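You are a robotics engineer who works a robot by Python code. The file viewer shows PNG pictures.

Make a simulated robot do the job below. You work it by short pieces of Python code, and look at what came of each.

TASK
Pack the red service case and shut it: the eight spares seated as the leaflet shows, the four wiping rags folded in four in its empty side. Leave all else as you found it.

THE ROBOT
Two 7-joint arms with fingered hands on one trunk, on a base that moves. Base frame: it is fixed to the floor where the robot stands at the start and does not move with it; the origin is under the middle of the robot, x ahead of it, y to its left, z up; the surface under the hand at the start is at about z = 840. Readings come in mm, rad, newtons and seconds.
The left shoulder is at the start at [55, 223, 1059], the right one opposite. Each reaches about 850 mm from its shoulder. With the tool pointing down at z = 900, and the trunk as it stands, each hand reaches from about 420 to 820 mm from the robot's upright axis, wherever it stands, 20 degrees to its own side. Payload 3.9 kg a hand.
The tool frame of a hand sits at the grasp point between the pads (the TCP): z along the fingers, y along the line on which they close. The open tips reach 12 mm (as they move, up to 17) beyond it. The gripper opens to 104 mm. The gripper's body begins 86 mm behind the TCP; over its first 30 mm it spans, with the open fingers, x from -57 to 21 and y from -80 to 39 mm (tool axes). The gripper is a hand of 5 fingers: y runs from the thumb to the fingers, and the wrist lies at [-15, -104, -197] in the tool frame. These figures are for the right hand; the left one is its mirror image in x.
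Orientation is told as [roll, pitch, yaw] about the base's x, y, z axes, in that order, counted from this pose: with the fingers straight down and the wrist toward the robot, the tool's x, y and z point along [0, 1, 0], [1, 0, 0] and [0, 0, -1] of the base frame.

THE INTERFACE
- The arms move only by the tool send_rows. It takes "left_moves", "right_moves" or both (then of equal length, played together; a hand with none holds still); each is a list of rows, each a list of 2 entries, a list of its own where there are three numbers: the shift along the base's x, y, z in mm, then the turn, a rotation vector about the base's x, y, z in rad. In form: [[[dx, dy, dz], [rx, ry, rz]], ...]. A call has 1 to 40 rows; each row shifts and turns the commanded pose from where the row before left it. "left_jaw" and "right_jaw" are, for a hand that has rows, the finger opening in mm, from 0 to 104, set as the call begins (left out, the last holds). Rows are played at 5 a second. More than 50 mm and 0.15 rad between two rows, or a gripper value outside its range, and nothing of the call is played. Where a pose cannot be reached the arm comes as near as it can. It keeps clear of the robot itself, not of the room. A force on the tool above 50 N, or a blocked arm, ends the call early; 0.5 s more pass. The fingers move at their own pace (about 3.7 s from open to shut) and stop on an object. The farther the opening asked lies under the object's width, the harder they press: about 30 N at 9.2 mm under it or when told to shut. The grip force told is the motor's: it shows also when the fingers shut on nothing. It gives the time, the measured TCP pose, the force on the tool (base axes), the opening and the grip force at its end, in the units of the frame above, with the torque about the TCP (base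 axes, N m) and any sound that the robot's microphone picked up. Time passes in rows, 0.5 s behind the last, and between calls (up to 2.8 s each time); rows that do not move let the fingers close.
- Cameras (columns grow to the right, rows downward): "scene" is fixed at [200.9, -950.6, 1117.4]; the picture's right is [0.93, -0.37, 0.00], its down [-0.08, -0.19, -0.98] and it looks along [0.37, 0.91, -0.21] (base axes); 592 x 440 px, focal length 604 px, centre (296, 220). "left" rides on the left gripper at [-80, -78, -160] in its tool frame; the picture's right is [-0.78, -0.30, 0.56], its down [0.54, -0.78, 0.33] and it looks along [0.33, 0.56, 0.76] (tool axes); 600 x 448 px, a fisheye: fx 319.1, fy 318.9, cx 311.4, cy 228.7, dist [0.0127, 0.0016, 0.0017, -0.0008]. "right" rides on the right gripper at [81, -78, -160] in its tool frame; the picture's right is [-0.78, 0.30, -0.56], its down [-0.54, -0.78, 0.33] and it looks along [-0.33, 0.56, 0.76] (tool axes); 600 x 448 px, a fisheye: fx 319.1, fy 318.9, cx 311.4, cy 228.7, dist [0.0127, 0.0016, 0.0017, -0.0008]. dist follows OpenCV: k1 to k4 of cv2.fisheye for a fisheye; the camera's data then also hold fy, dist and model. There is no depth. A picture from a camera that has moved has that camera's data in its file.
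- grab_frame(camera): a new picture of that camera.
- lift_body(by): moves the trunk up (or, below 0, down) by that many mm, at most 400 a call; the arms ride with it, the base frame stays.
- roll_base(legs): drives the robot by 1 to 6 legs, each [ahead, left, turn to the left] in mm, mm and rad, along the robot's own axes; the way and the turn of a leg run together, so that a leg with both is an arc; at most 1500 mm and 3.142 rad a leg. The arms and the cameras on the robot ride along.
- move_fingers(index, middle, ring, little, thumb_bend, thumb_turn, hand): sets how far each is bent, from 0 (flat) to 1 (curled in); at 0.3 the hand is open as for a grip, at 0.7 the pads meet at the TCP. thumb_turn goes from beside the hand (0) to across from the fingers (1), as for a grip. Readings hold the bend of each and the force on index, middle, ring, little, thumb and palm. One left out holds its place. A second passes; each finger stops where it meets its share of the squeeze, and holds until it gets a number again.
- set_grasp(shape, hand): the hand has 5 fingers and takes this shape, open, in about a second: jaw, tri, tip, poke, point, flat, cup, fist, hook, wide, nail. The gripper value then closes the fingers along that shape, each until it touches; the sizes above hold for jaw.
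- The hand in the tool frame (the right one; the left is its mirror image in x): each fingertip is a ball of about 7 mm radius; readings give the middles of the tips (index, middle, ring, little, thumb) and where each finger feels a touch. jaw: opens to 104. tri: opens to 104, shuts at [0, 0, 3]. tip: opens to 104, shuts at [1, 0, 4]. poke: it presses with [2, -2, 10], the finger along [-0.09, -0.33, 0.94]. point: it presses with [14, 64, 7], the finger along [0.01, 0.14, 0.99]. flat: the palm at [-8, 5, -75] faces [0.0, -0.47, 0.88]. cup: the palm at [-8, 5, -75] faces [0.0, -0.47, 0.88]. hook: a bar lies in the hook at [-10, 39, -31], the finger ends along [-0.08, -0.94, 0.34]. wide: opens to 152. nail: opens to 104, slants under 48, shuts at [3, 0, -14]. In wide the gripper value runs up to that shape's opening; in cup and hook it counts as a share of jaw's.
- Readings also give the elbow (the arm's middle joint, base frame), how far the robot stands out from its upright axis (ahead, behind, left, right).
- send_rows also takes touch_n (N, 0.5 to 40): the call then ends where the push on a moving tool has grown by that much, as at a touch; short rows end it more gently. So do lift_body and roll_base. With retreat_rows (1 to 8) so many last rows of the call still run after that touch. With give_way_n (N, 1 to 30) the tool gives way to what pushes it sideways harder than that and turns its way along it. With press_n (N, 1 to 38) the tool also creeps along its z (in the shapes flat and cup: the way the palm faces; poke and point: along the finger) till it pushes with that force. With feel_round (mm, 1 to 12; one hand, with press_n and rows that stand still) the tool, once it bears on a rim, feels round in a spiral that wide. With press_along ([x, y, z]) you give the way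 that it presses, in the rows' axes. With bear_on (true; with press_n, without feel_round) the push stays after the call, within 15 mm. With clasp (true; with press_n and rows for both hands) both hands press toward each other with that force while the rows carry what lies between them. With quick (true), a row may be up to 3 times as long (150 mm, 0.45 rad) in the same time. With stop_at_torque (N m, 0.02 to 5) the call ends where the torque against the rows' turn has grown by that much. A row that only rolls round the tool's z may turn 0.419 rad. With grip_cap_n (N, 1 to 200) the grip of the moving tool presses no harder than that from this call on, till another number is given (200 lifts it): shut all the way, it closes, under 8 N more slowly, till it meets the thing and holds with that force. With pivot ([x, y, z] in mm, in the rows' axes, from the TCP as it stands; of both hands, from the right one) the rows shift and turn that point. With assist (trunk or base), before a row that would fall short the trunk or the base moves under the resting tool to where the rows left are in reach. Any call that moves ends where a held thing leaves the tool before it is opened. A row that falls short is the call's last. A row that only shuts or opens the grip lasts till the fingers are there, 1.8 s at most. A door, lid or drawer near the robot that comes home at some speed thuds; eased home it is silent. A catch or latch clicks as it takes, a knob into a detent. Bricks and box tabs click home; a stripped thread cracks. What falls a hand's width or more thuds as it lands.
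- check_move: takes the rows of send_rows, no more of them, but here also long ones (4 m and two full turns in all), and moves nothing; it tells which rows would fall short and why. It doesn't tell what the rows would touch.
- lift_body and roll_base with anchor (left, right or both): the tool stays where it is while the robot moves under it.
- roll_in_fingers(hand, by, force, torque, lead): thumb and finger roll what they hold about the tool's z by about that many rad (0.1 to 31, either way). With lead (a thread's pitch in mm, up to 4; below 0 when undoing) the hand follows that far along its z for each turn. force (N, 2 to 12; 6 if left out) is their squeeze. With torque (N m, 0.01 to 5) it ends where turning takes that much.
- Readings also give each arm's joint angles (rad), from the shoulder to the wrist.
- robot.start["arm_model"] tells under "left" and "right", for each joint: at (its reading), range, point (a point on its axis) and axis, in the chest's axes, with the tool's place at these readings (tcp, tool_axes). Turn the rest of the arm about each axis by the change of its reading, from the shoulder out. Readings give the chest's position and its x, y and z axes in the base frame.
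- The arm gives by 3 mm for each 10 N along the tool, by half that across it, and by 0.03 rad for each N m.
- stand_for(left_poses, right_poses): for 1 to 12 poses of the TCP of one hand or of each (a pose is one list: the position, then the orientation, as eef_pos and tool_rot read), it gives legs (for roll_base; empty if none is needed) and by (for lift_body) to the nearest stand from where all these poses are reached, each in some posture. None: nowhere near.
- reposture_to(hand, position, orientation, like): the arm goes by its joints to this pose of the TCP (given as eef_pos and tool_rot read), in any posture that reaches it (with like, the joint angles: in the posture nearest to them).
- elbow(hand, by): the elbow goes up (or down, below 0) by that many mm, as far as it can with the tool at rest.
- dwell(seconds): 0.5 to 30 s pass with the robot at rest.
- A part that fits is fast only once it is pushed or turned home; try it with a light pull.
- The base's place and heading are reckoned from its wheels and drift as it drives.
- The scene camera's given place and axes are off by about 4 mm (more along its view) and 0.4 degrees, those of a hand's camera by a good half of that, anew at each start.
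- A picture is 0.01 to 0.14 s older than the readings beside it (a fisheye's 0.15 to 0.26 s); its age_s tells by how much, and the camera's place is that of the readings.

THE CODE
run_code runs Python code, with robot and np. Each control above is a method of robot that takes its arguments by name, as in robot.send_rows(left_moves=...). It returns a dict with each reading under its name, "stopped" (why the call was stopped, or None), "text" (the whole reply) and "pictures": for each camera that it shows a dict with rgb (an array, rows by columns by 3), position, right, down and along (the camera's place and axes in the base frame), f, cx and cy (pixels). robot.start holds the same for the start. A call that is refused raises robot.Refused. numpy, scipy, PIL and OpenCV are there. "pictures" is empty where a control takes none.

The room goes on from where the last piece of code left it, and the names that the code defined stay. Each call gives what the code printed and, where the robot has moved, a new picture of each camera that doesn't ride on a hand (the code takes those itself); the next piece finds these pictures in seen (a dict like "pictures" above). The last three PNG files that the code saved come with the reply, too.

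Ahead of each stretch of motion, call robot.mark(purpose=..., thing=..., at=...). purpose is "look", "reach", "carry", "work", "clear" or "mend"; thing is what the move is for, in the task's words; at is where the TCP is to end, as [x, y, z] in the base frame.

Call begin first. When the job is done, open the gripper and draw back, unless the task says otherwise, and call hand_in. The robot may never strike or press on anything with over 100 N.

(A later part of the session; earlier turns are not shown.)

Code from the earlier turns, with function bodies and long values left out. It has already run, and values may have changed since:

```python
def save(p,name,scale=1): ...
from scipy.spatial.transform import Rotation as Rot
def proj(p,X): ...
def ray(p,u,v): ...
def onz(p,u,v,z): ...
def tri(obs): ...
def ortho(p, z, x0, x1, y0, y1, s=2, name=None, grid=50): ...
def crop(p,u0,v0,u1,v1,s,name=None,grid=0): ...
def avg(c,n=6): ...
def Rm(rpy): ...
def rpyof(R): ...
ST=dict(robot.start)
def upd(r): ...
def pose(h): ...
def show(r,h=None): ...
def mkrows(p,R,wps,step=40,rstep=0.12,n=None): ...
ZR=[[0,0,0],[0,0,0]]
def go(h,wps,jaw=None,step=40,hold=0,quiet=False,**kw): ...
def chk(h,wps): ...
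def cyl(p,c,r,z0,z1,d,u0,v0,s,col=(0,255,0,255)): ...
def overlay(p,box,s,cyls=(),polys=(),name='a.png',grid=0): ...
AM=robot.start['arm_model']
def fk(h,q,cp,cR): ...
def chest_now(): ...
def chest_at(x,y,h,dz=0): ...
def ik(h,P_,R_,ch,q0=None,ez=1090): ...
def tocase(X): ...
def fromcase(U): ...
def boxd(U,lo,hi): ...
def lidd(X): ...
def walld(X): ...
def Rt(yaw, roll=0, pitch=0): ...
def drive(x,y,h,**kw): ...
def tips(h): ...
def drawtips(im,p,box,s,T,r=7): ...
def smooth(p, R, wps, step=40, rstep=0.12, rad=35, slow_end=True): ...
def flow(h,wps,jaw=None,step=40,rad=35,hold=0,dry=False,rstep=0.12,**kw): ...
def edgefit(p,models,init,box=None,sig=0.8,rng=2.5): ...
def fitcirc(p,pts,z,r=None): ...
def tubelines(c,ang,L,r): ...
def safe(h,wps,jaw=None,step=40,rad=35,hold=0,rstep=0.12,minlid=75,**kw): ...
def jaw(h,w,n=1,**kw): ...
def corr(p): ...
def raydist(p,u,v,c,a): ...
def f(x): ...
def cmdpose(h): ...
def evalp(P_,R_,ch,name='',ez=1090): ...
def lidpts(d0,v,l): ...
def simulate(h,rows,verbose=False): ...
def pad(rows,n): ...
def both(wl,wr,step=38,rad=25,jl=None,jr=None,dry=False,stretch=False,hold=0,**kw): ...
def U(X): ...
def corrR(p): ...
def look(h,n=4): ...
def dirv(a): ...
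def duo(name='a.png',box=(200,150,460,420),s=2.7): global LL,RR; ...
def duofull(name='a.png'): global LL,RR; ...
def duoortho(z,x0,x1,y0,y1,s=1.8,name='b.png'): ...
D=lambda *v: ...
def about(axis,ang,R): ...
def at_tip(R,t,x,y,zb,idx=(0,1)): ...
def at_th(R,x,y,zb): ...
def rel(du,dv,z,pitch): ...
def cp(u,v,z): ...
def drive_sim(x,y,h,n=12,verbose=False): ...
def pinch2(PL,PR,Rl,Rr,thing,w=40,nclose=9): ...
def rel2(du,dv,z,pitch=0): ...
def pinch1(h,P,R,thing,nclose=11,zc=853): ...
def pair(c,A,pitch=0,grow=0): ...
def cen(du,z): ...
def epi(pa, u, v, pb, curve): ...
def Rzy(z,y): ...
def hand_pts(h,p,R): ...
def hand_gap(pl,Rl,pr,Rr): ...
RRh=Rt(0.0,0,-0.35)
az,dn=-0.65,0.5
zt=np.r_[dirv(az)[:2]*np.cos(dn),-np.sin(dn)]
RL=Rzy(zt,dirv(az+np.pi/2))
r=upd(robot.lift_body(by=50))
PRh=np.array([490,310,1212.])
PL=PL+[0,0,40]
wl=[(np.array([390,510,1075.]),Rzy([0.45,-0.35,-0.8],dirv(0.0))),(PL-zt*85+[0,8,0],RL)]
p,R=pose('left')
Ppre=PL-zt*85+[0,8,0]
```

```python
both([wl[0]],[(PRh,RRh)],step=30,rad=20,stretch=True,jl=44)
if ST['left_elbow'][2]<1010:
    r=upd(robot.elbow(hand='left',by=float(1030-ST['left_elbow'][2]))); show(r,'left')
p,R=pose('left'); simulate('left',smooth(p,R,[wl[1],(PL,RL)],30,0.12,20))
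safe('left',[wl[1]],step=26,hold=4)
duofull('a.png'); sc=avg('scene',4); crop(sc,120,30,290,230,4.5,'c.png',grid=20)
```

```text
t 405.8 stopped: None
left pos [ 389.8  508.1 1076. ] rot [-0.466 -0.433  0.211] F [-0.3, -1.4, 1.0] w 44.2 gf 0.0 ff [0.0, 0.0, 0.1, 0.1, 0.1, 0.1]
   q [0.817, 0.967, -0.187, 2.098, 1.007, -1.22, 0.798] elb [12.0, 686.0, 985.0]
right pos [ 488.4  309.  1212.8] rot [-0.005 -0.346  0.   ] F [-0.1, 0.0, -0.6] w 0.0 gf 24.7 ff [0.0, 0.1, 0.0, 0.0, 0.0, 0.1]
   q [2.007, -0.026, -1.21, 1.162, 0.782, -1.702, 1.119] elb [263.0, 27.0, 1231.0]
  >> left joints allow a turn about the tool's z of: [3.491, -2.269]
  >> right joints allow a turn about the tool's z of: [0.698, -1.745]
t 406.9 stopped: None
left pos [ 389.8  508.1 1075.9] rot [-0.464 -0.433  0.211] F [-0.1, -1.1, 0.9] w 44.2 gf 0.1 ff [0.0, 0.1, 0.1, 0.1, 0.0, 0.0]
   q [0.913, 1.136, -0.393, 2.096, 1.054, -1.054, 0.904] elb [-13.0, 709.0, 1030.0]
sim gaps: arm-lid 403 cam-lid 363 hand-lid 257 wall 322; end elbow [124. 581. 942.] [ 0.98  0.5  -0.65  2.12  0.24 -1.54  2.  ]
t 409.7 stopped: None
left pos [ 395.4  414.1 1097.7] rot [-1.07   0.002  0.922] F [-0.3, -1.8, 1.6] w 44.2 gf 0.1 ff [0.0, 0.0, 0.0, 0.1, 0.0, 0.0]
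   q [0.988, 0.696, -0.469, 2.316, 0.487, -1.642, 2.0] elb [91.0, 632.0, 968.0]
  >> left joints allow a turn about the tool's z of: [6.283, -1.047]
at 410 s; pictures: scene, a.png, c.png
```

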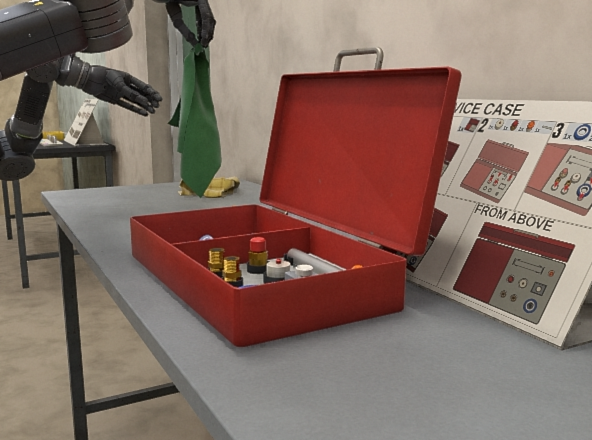

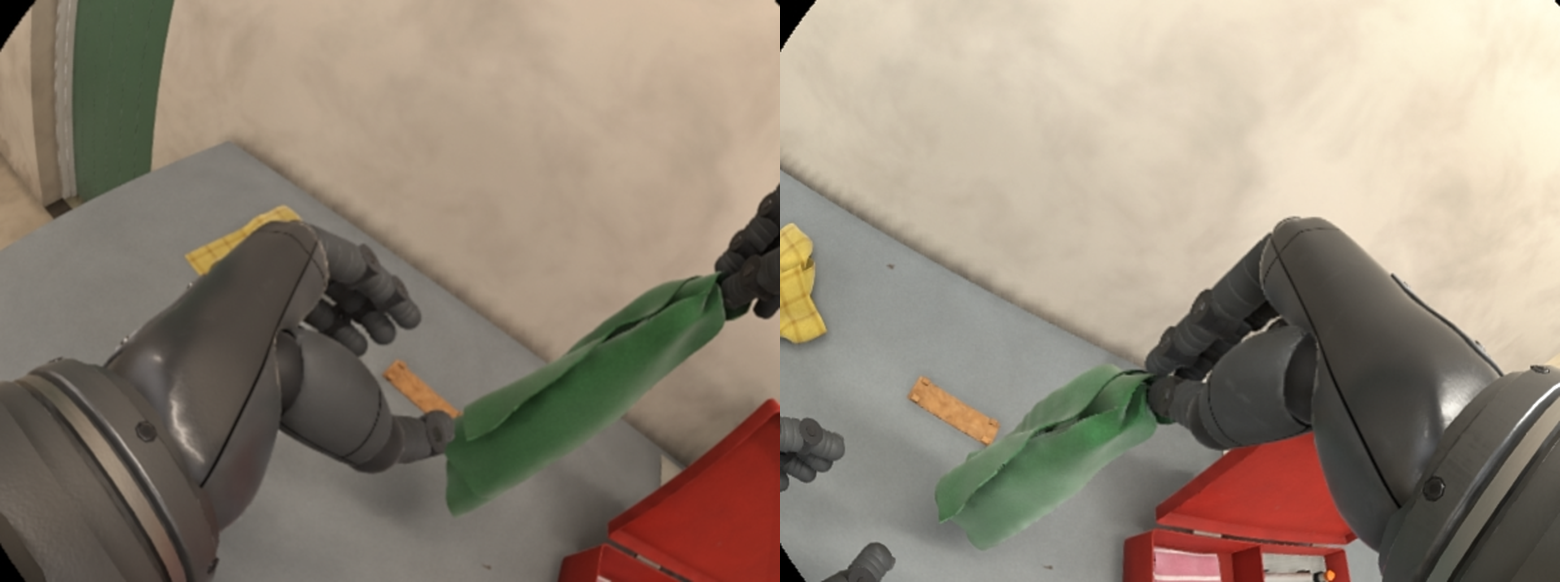

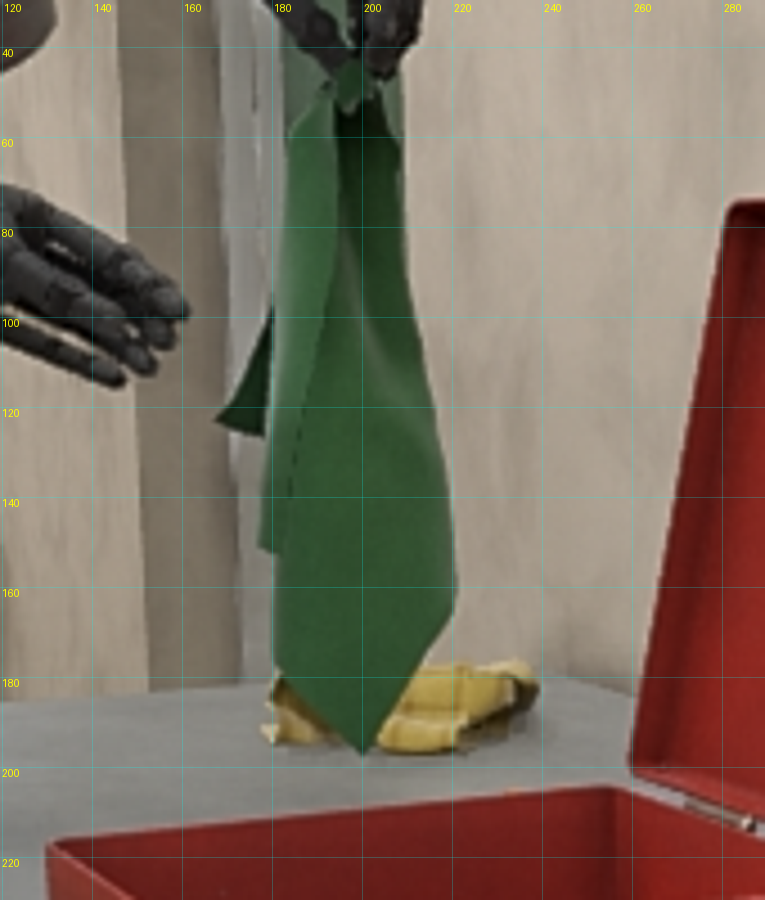

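```python
LL=look('left',6); RR=look('right',6); sc=avg('scene',6)
crop(LL,320,190,590,410,4,'a.png',grid=20); crop(RR,100,270,310,430,5,'b.png',grid=10)
```

```text
at 410 s; pictures: a.png, b.png
```

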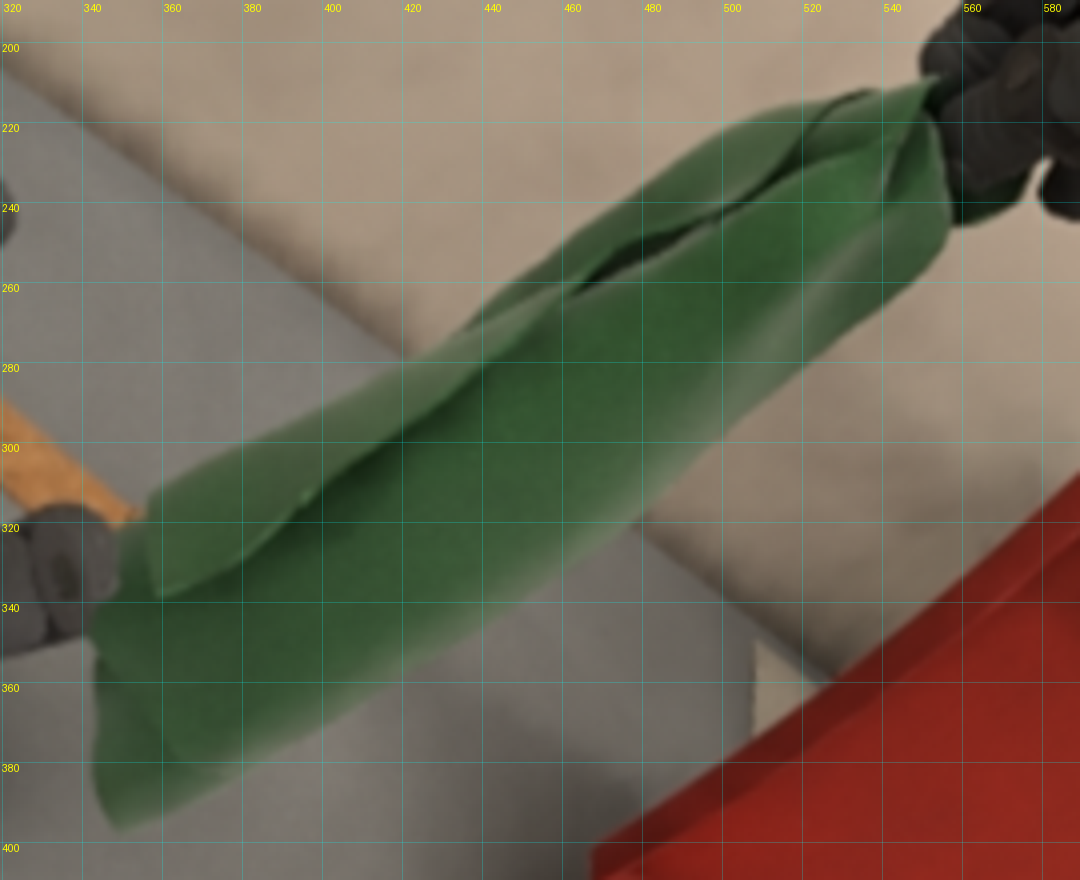

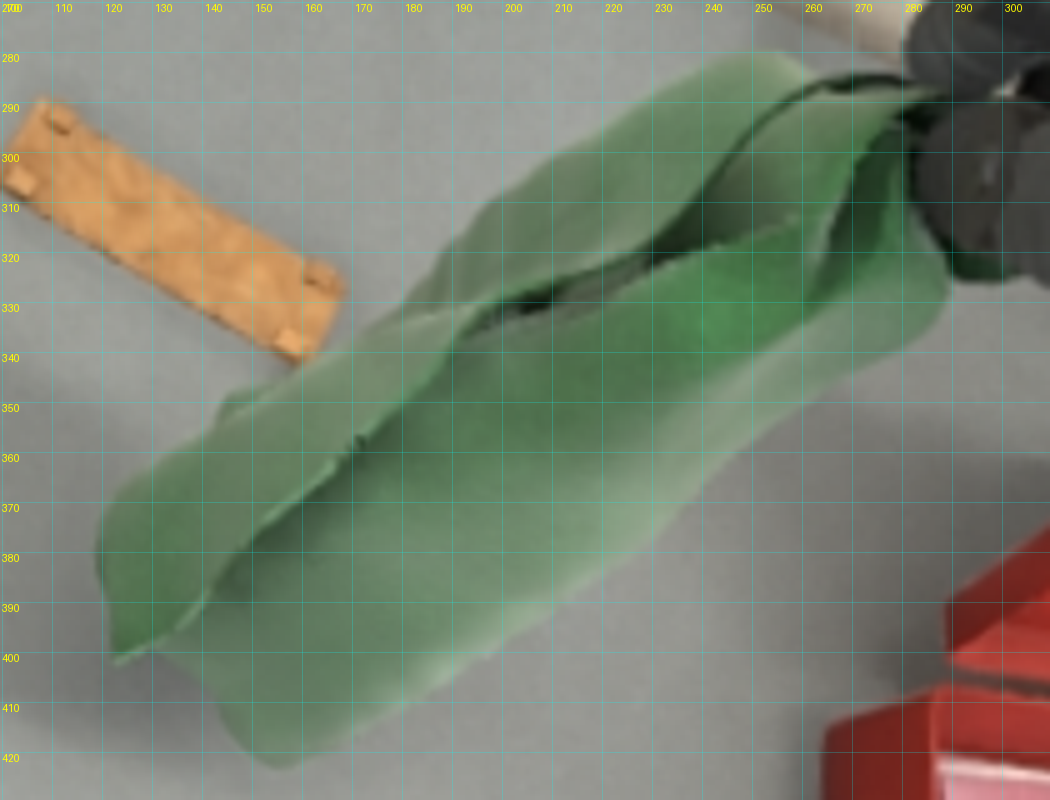

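```python
X,e=tri([(LL,359,339),(RR,122.5,402.5),(sc,167,123)]); print('corner',X,e); print(tri([(LL,359,339),(RR,122.5,402.5)]))
upS=[(167,123),(173,114),(180,97)]; loS=[(167,123),(172,125),(178,126.5)]
for u,v in((378,330),(395,314),(420,297)): print('upper',epi(LL,u,v,sc,upS))
for u,v in((357.5,328),(356.5,318)): print('lower',epi(LL,u,v,sc,loS))
for u,v in((134,396),(148,381),(165,363)): print('upperR',epi(RR,u,v,sc,upS))
for u,v in((120,388),(119,378),(122,368)): print('lowerR',epi(RR,u,v,sc,loS))
print('wrap bottom',tri([(LL,349,397),(RR,156,423),(sc,178,152)]))
print(np.round(tips('left')))
```

```text
corner [ 426.8  359.5 1047.6] [[1.2, -1.3], [3.4, -5.1], [-3.1, 1.0]]
(array([ 419.9,  361.3, 1053.9]), [[0.1, 0.1], [-0.1, -0.1]])
upper (np.float64(0.2), array([ 437.1,  352.4, 1056.9]), array([169.25 , 119.625]))
upper (np.float64(0.4), array([ 447.3,  351.3, 1072.9]), array([173.875, 111.875]))
upper (np.float64(0.7999999999999999), array([ 456.5,  346.6, 1094.9]), array([178.25, 101.25]))
lower (np.float64(2.8), array([ 433.5,  365.5, 1048.5]), array([167., 123.]))
lower (np.float64(0.0), array([ 441.4,  370.5, 1046.4]), array([169.91666667, 124.16666667]))
upperR (np.float64(1.7000000000000002), array([ 431.5,  353.6, 1049.7]), array([167., 123.]))
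upperR (np.float64(0.0), array([ 443.9,  349.6, 1067.1]), array([172.5 , 114.75]))
upperR (np.float64(0.0), array([ 455.8,  346.1, 1093.6]), array([177.95833333, 101.95833333]))
lowerR (np.float64(3.1), array([ 433.2,  367. , 1048.9]), array([167., 123.]))
lowerR (np.float64(0.2), array([ 439.9,  371.3, 1047.1]), array([169.08333333, 123.83333333]))
lowerR (np.float64(0.0), array([ 450.9,  372.2, 1043.2]), array([174.25  , 125.5625]))
wrap bottom (array([431. , 315. , 983.6]), [[11.9, -9.8], [-0.2, -1.9], [-6.8, 4.1]])
[[ 419.  433. 1102.]
 [ 412.  438. 1087.]
 [ 403.  446. 1074.]
 [ 390.  458. 1067.]
 [ 380.  388. 1097.]]
at 410 s; pictures: none, as the robot has not moved
```

```python
az,dn=-0.45,0.5
zt=np.r_[dirv(az)[:2]*np.cos(dn),-np.sin(dn)]; RL=Rzy(zt,dirv(az+np.pi/2)); PL=np.array([444,367,1068.])
wps=[(PL-zt*40,RL),(PL,RL)]
flow('left',wps,step=14,rad=10,dry=True)
safe('left',wps,step=14,rad=10,hold=2)
duofull('a.png'); crop(LL,270,200,450,380,5,'b.png'); crop(RR,40,290,240,448,5,'c.png')
```

```text
sim gaps: arm-lid 395 cam-lid 359 hand-lid 264 wall 337; end elbow [146. 569. 959.] [ 1.08  0.46 -0.76  2.15  0.11 -1.78  2.16]
6 every row is in reach
t 411.6 stopped: None
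left pos [ 443.5  366.9 1067.4] rot [-1.07  -0.002  1.117] F [-0.7, -1.7, 1.9] w 44.2 gf 0.0 ff [0.0, 0.1, 0.0, 0.0, 0.0, 0.0]
   q [1.073, 0.466, -0.754, 2.161, 0.112, -1.78, 2.155] elb [144.0, 569.0, 961.0]
  >> left joints allow a turn about the tool's z of: [6.283, -0.349]
at 412 s; pictures: scene, a.png, b.png, c.png
```

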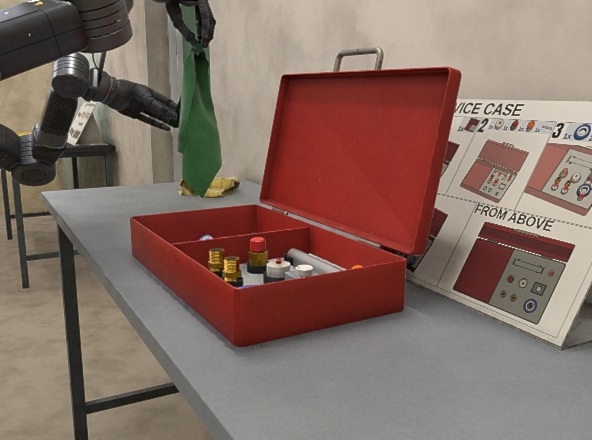

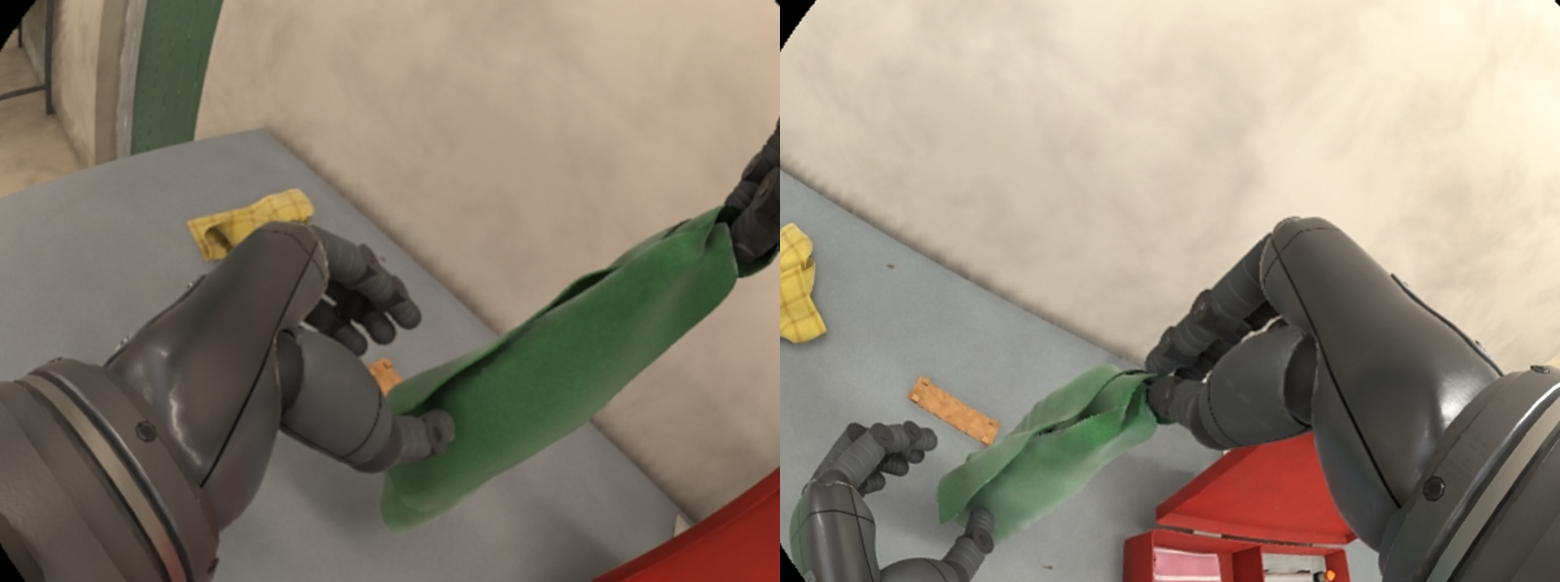

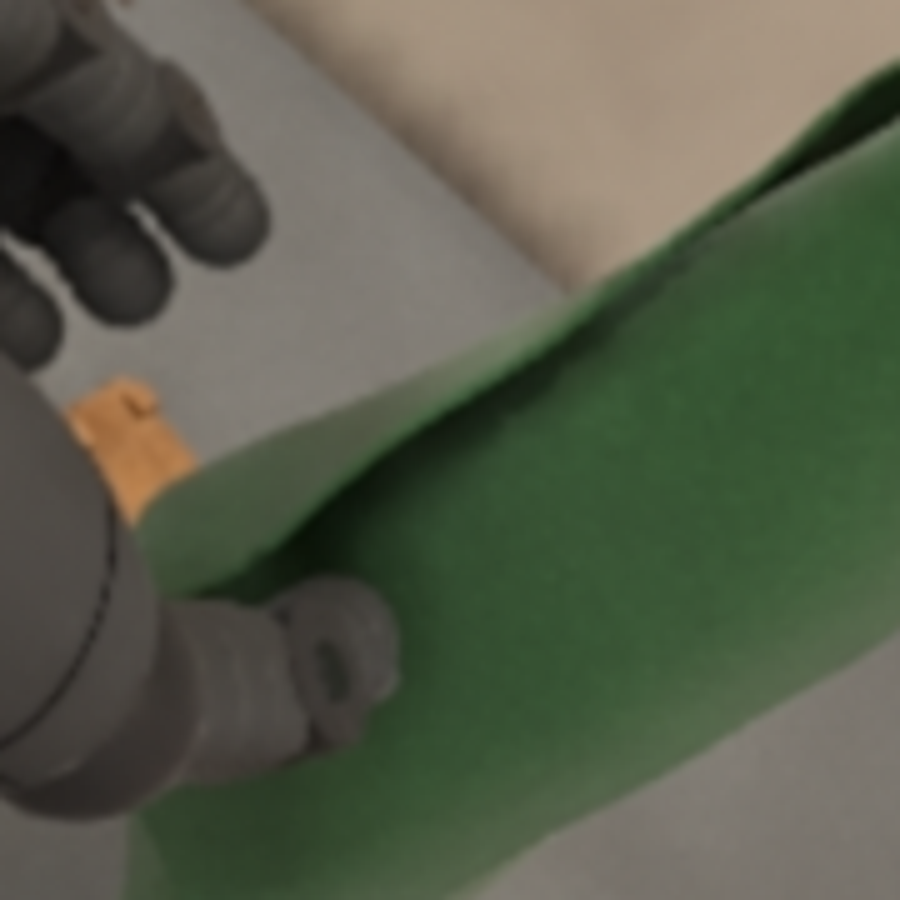

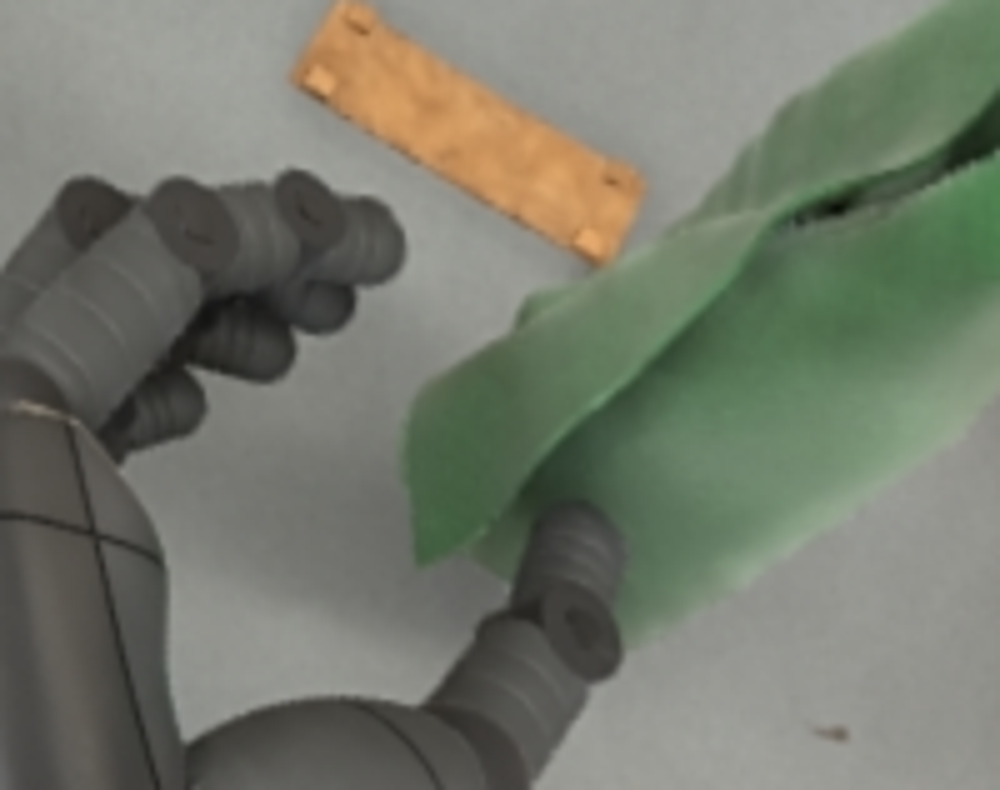

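```python
robot.mark(purpose='mend',thing='green rag (grip the second corner)',at=list(map(float,PL)))
r=upd(robot.send_rows(left_moves=[D(1,-1,-2),D(1,-1,-2),D(1,-1,-1)]+[ZR]*8,left_jaw=0,grip_cap_n=25)); show(r,'left')
print(ST['left_fingertips'])
duofull('a.png'); crop(RR,40,290,240,448,5,'c.png')
```

```text
t 414.1 stopped: None
left pos [ 446.2  364.4 1062.1] rot [-1.07  -0.002  1.119] F [-0.3, -1.5, 1.8] w 0.0 gf 24.4 ff [0.1, 0.0, 0.0, 0.1, 0.0, 0.0]
   q [1.065, 0.461, -0.764, 2.15, 0.098, -1.77, 2.161] elb [143.0, 567.0, 958.0]
  >> left joints allow a turn about the tool's z of: [6.283, -0.873]
[[-6.8, 5.4, 5.5], [11.6, 0.4, 3.4], [28.4, 0.9, 1.8], [42.6, 1.4, -11.5], [-0.2, -5.0, 2.6]]
at 415 s; pictures: scene, a.png, c.png
```

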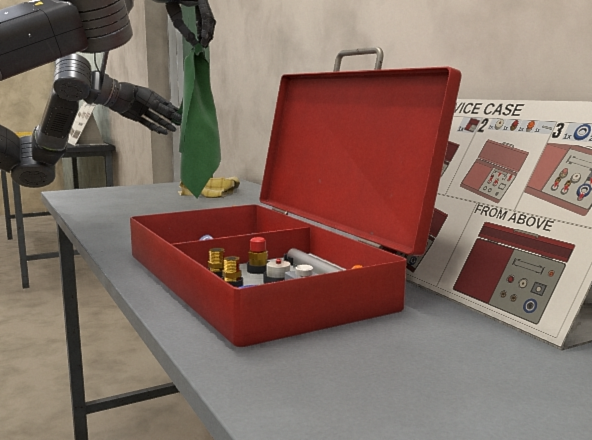

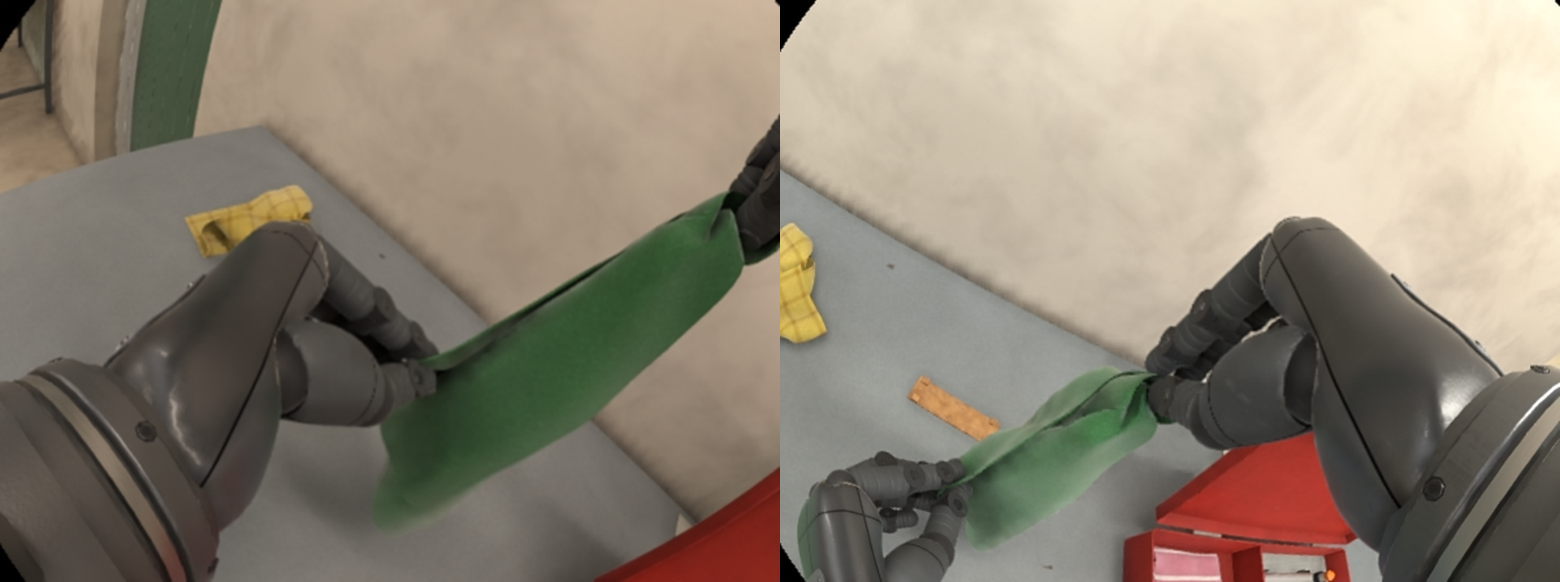

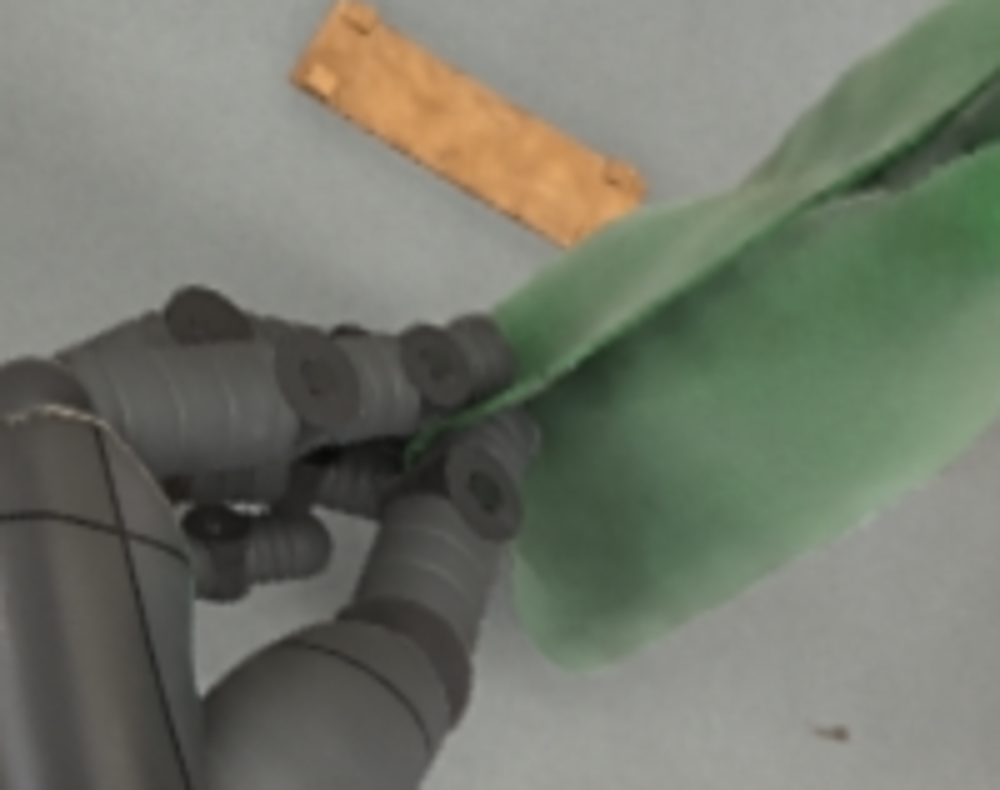

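```python
pl,Rl=pose('left'); pr,Rr=pose('right')
RLe=Rt(-0.15,0,-0.35); RRe=Rt(1.15,0,-0.25)
cE=np.array([400,385,1135.]); c0=(pl+pr)/2; d0=(pl-pr); d1=dirv(0.1+np.pi/2)*168
from scipy.spatial.transform import Slerp
def interp(Ra,Rb,t): return Slerp([0,1],Rot.from_matrix([Ra,Rb]))([t]).as_matrix()[0]
wl=[];wr=[]
for t in (0.2,0.4,0.6,0.8,1.0):
    tt=min(1,t*1.15); d=d0*(1-tt)+d1*tt; d*= (166+2*t)/np.linalg.norm(d); c=c0*(1-t)+cE*t
    wl.append((c+d/2,interp(Rl,RLe,t))); wr.append((c-d/2,interp(Rr,RRe,t))); print(np.round(wl[-1][0]),np.round(wr[-1][0]),round(hand_gap(*wl[-1],*wr[-1])))
def lock(wl,wr,n,dry=False,**kw):
    # rows for both hands with the same timing: n rows for each pair of waypoints
    out={}
    for h,w in(('left',wl),('right',wr)):
        p,R=pose(h); rows=[]
        for (P_,R_),k in zip(w,n if hasattr(n,'__len__') else [n]*len(w)):
            rv=Rot.from_matrix(R_@R.T).as_rotvec()/k
            rows+=[[((P_-p)/k).tolist(),rv.tolist()]]*k; p,R=P_,R_
        out[h+'_moves']=rows
    t=robot.check_move(**out)['text']; ok='every row is in reach' in t.split('\n')[0]
    if dry or not ok:
        print(len(out['left_moves']),'ok' if ok else t[:600]); simulate('left',out['left_moves']); simulate('right',out['right_moves'])
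        if not ok: raise RuntimeError('reach')
        return
    hold=kw.pop('hold',0)
    for k in out: out[k]=out[k]+[ZR]*hold
    r=upd(robot.send_rows(**out,**kw)); show(r); return r
lock(wl,wr,3,dry=True)
```

```text
[ 434.  392. 1071.] [ 475.  300. 1203.] 63
[ 422.  421. 1087.] [ 459.  291. 1186.] 55
[ 413.  443. 1109.] [ 441.  288. 1163.] 76
[ 404.  458. 1129.] [ 423.  292. 1142.] 107
[ 392.  469. 1135.] [ 408.  301. 1135.] 94
15 ok
sim gaps: arm-lid 403 cam-lid 362 hand-lid 272 wall 336; end elbow [  82.  682. 1085.] [ 1.46  0.92 -0.69  1.98  1.11 -1.48  0.58]
sim gaps: arm-lid 250 cam-lid 349 hand-lid 204 wall 292; end elbow [ 290.  -79. 1126.] [ 1.66  0.31 -0.95  1.55  1.38 -1.3   0.18]
at 415 s; pictures: scene
```

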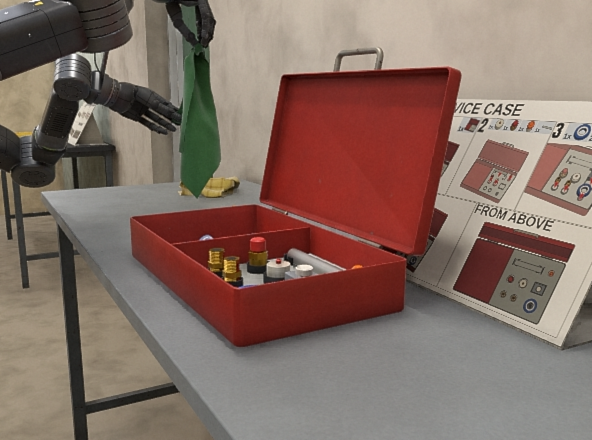

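```python
robot.mark(purpose='mend',thing='green rag (spread it between the hands)',at=list(map(float,wl[-1][0])))
lock(wl,wr,3,hold=3)
duofull('a.png'); sc=avg('scene',4); crop(sc,90,50,250,240,5,'c.png',grid=20)
```

```text
t 418.2 stopped: None
left pos [ 390.9  468.3 1134.4] rot [-0.004 -0.356 -0.15 ] F [0.4, -1.7, 0.4] w 0.0 gf 25.1 ff [0.1, 0.0, 0.0, 0.0, 0.0, 0.0]
   q [1.449, 0.927, -0.682, 1.991, 1.117, -1.468, 0.583] elb [78.0, 681.0, 1086.0]
right pos [ 408.8  302.2 1135.4] rot [ 0.005 -0.256  1.15 ] F [0.1, 0.9, -0.8] w 0.0 gf 25.2 ff [0.0, 0.0, 0.0, 0.0, 0.0, 0.1]
   q [1.663, 0.307, -0.956, 1.546, 1.384, -1.295, 0.182] elb [289.0, -82.0, 1127.0]
  >> left joints allow a turn about the tool's z of: [3.316, -2.793]
  >> right joints allow a turn about the tool's z of: [2.618, -1.571]
at 419 s; pictures: scene, a.png, c.png
```

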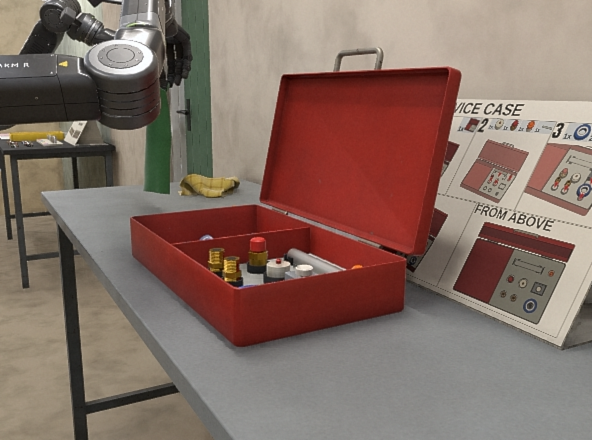

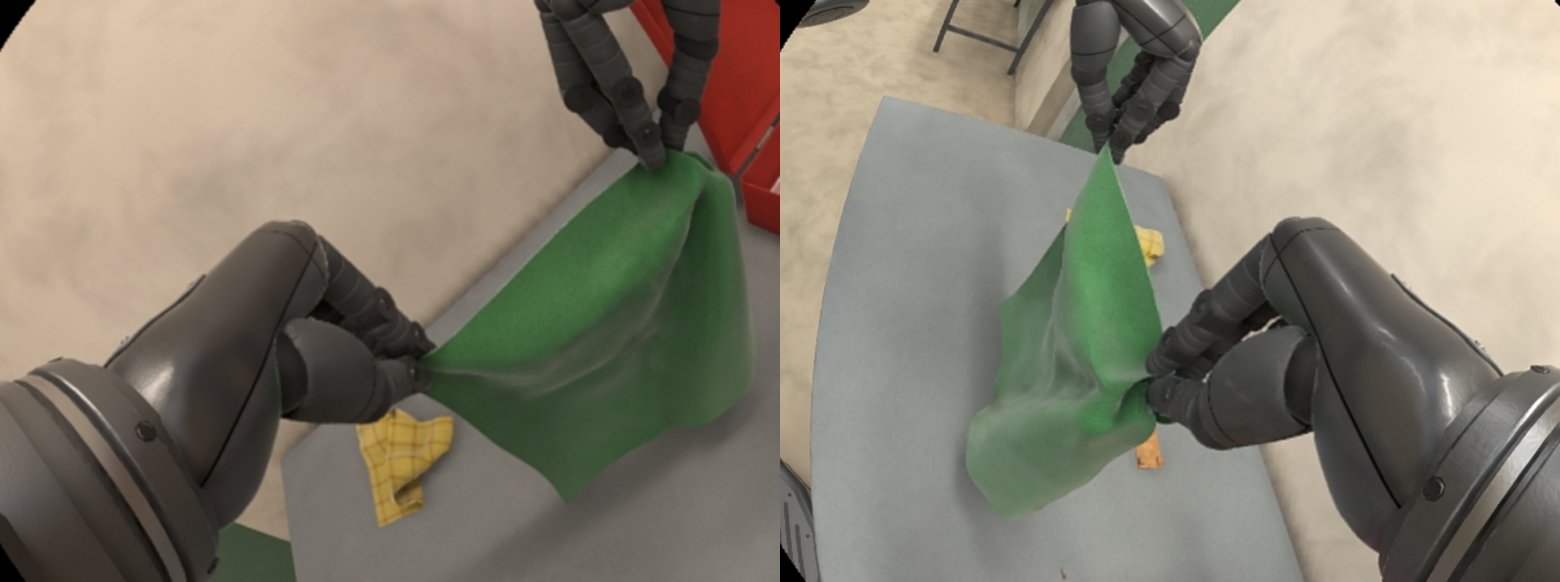

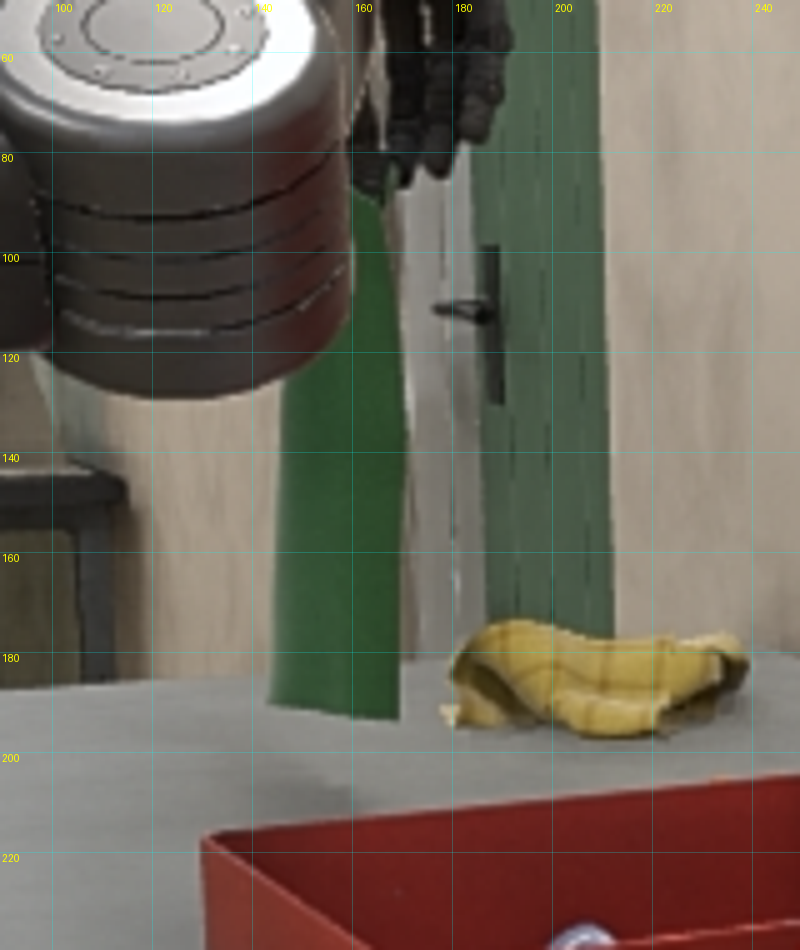

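```python
def pr2(c,Rl_,Rr_,sep=166,A=0.1):
    d=dirv(A+np.pi/2)*sep/2; c=np.array(c,float); return (c+d,Rl_),(c-d,Rr_)
W=[pr2((335,335,1130),Rt(-0.2,0,-0.15),Rt(1.15,0,-0.1)),pr2((292,318,1100),Rt(-0.25),Rt(1.15)),pr2((302,325,1080),Rt(-0.25),Rt(1.15)),pr2((345,358,1052),Rt(-0.25),Rt(1.2)),pr2((400,385,998),Rt(-0.25,0,0.05),Rt(1.3))]
wl=[w[0] for w in W]; wr=[w[1] for w in W]
print([round(hand_gap(*a,*b)) for a,b in W])
lock(wl,wr,[3,3,2,4,5],dry=True)
```

```text
[83, 76, 76, 77, 78]
17 ok
sim gaps: arm-lid 457 cam-lid 402 hand-lid 352 wall 350; end elbow [  94.  669. 1055.] [ 1.34  0.85 -0.85  1.82  1.2  -1.54  0.42]
sim gaps: arm-lid 196 cam-lid 306 hand-lid 190 wall 351; end elbow [ 289.  -62. 1081.] [ 1.53  0.26 -1.11  1.46  1.41 -1.33 -0.04]
at 419 s; pictures: scene
```

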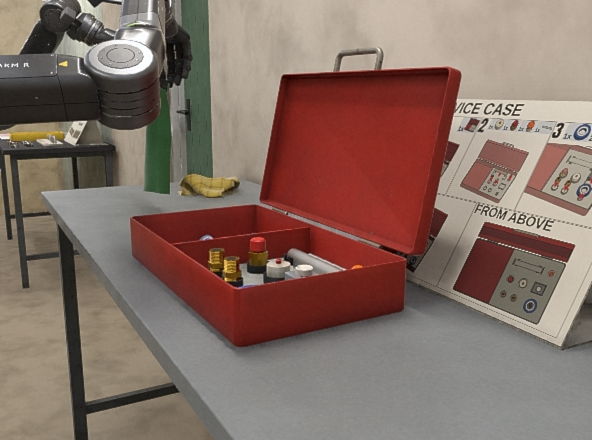

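```python
robot.mark(purpose='mend',thing='green rag (lay it out flat)',at=[512.,485.,868.])
lock(wl,wr,[4,3,2,4,5],hold=1)
duofull('a.png'); sc=avg('scene',4); crop(sc,70,110,230,250,5,'c.png',grid=20)
```

```text
t 423.4 stopped: None
left pos [391.4 468.1 997.6] rot [ 0.007  0.049 -0.248] F [0.4, -2.2, -0.2] w 0.0 gf 25.1 ff [0.0, 0.0, 0.0, 0.1, 0.0, 0.1]
   q [1.384, 0.883, -0.911, 1.833, 1.225, -1.508, 0.436] elb [89.0, 671.0, 1066.0]
right pos [407.4 302.6 997.3] rot [0.    0.    1.302] F [0.1, 1.7, -0.4] w 0.0 gf 25.0 ff [0.0, 0.0, 0.1, 0.0, 0.0, 0.0]
   q [1.522, 0.255, -1.101, 1.464, 1.398, -1.335, -0.037] elb [289.0, -64.0, 1079.0]
  >> left joints allow a turn about the tool's z of: [2.094, -2.967]
  >> right joints allow a turn about the tool's z of: [2.618, -1.396]
at 424 s; pictures: scene, a.png, c.png
```

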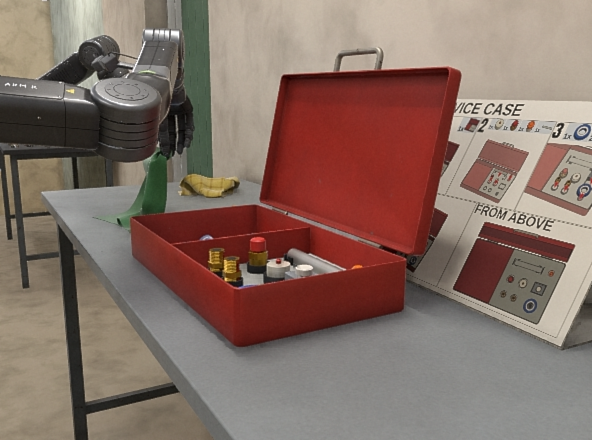

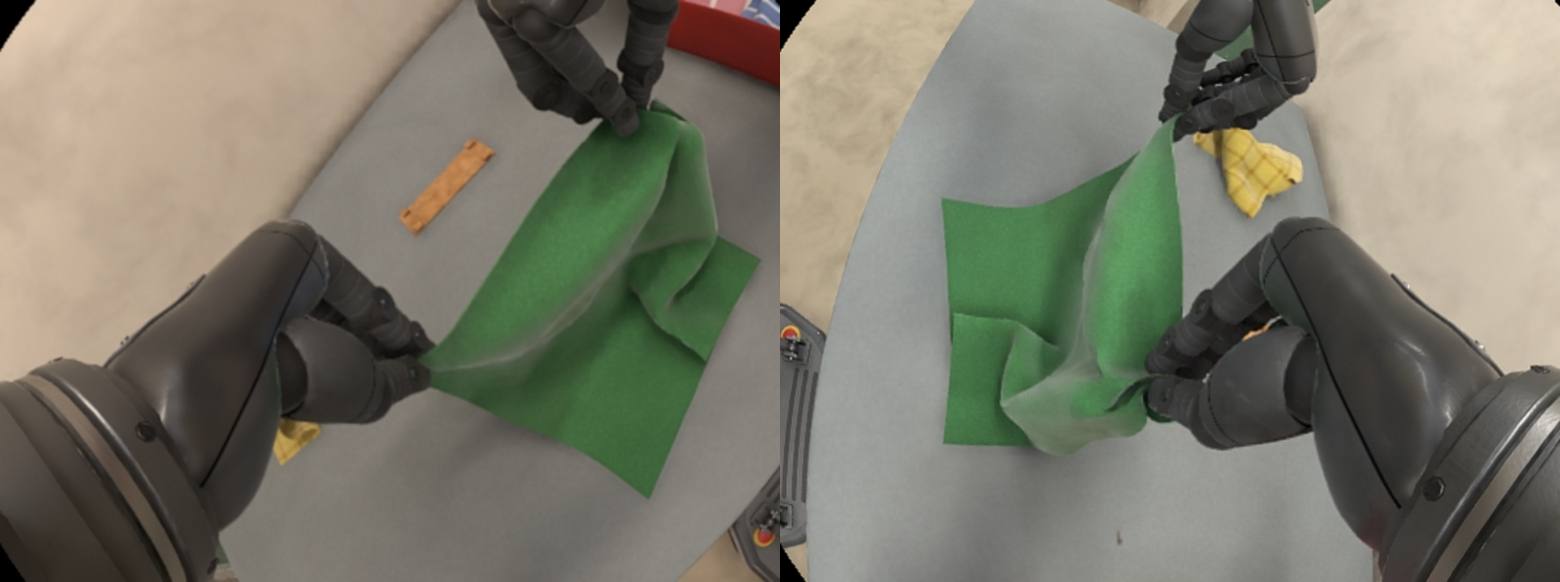

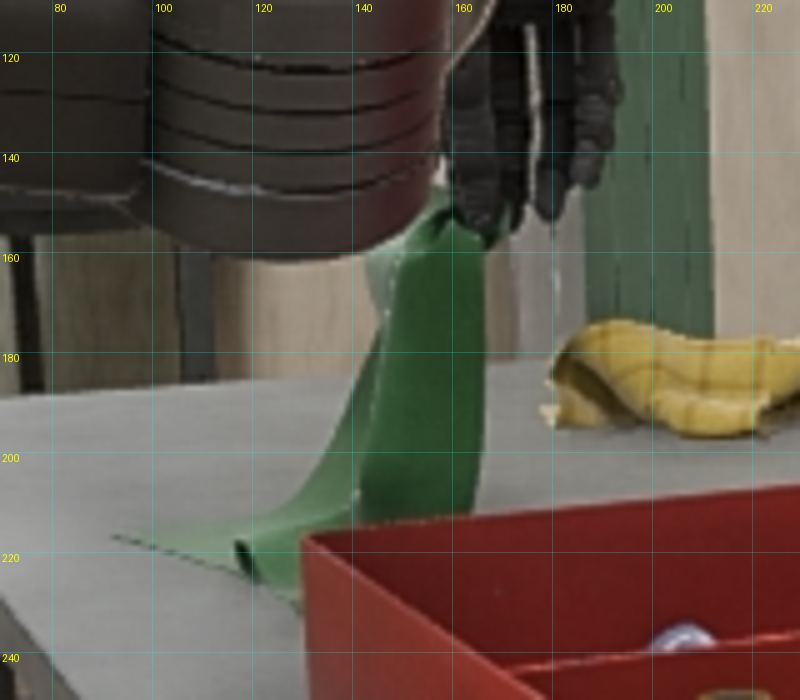

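```python
W=[pr2((468,398,925),Rt(-0.25,0,0.15),Rt(1.4),sep=164),pr2((515,404,868),Rt(-0.25,0,0.25),Rt(1.45),sep=164)]
wl=[w[0] for w in W]; wr=[w[1] for w in W]
print([round(hand_gap(*a,*b)) for a,b in W])
lock(wl,wr,[6,5],dry=True)
lock(wl,wr,[6,5])
robot.mark(purpose='clear',thing='green rag',at=list(map(float,pose('left')[0]+[-40,0,85])))
rl=[D(2,0,0),D(3,0,1),D(3,0,1),D(2,0,3),D(1,0,8),D(-3,0,16),D(-12,0,22),D(-22,0,20),D(-26,0,14),ZR,ZR]
rr=[D(0,-4,0),D(0,-5,0),D(0,-5,0),D(0,-5,2),D(0,-5,8),D(-3,-6,16),D(-12,-8,22),D(-22,-8,20),D(-26,-8,14),ZR,ZR]
r=upd(robot.send_rows(left_moves=rl,right_moves=rr,left_jaw=48,right_jaw=48)); show(r)
duofull('a.png'); duoortho(844,240,600,160,560,s=1.8,name='b.png')
```

```text
[76, 77]
11 ok
sim gaps: arm-lid 379 cam-lid 307 hand-lid 338 wall 227; end elbow [ 170.  588. 1039.] [ 1.37  0.52 -1.06  1.06  1.14 -1.35  0.06]
sim gaps: arm-lid 80 cam-lid 179 hand-lid 75 wall 234; end elbow [ 277.   44. 1056.] [ 1.45 -0.07 -1.08  0.54  1.51 -1.19 -0.86]
t 427.0 stopped: None
left pos [507.1 485.2 868. ] rot [-0.007  0.251 -0.257] F [0.4, -1.1, -0.8] w 0.0 gf 24.5 ff [0.0, 0.1, 0.1, 0.0, 0.1, 0.0]
   q [1.363, 0.522, -1.044, 1.066, 1.141, -1.363, 0.056] elb [168.0, 586.0, 1039.0]
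right pos [523.2 323.  867.9] rot [0.    0.    1.454] F [0.1, 0.6, -0.2] w 0.0 gf 25.4 ff [0.0, 0.0, 0.1, 0.0, 0.0, 0.1]
   q [1.471, -0.056, -1.164, 0.553, 1.59, -1.164, -0.855] elb [278.0, 38.0, 1061.0]
  >> left joints allow a turn about the tool's z of: [0.698, -1.745]
  >> right joints allow a turn about the tool's z of: [2.094, 0.0]
t 429.6 stopped: None
left pos [455.4 485.4 953.6] rot [-0.007  0.253 -0.257] F [0.3, -0.8, -0.4] w 48.0 gf 0.1 ff [0.1, 0.0, 0.0, 0.0, 0.1, 0.1]
   q [1.428, 0.654, -0.974, 1.361, 1.199, -1.576, 0.195] elb [146.0, 622.0, 1063.0]
right pos [459.2 268.1 950.1] rot [0.    0.002 1.454] F [0.0, 0.0, -0.4] w 47.0 gf 0.0 ff [0.0, 0.0, 0.0, 0.0, 0.0, 0.0]
   q [1.524, 0.302, -1.208, 1.244, 1.607, -1.239, -0.449] elb [288.0, -78.0, 1077.0]
  >> left joints allow a turn about the tool's z of: [1.222, -2.094]
  >> right joints allow a turn about the tool's z of: [2.967, -0.873]
at 430 s; pictures: scene, a.png, b.png
```

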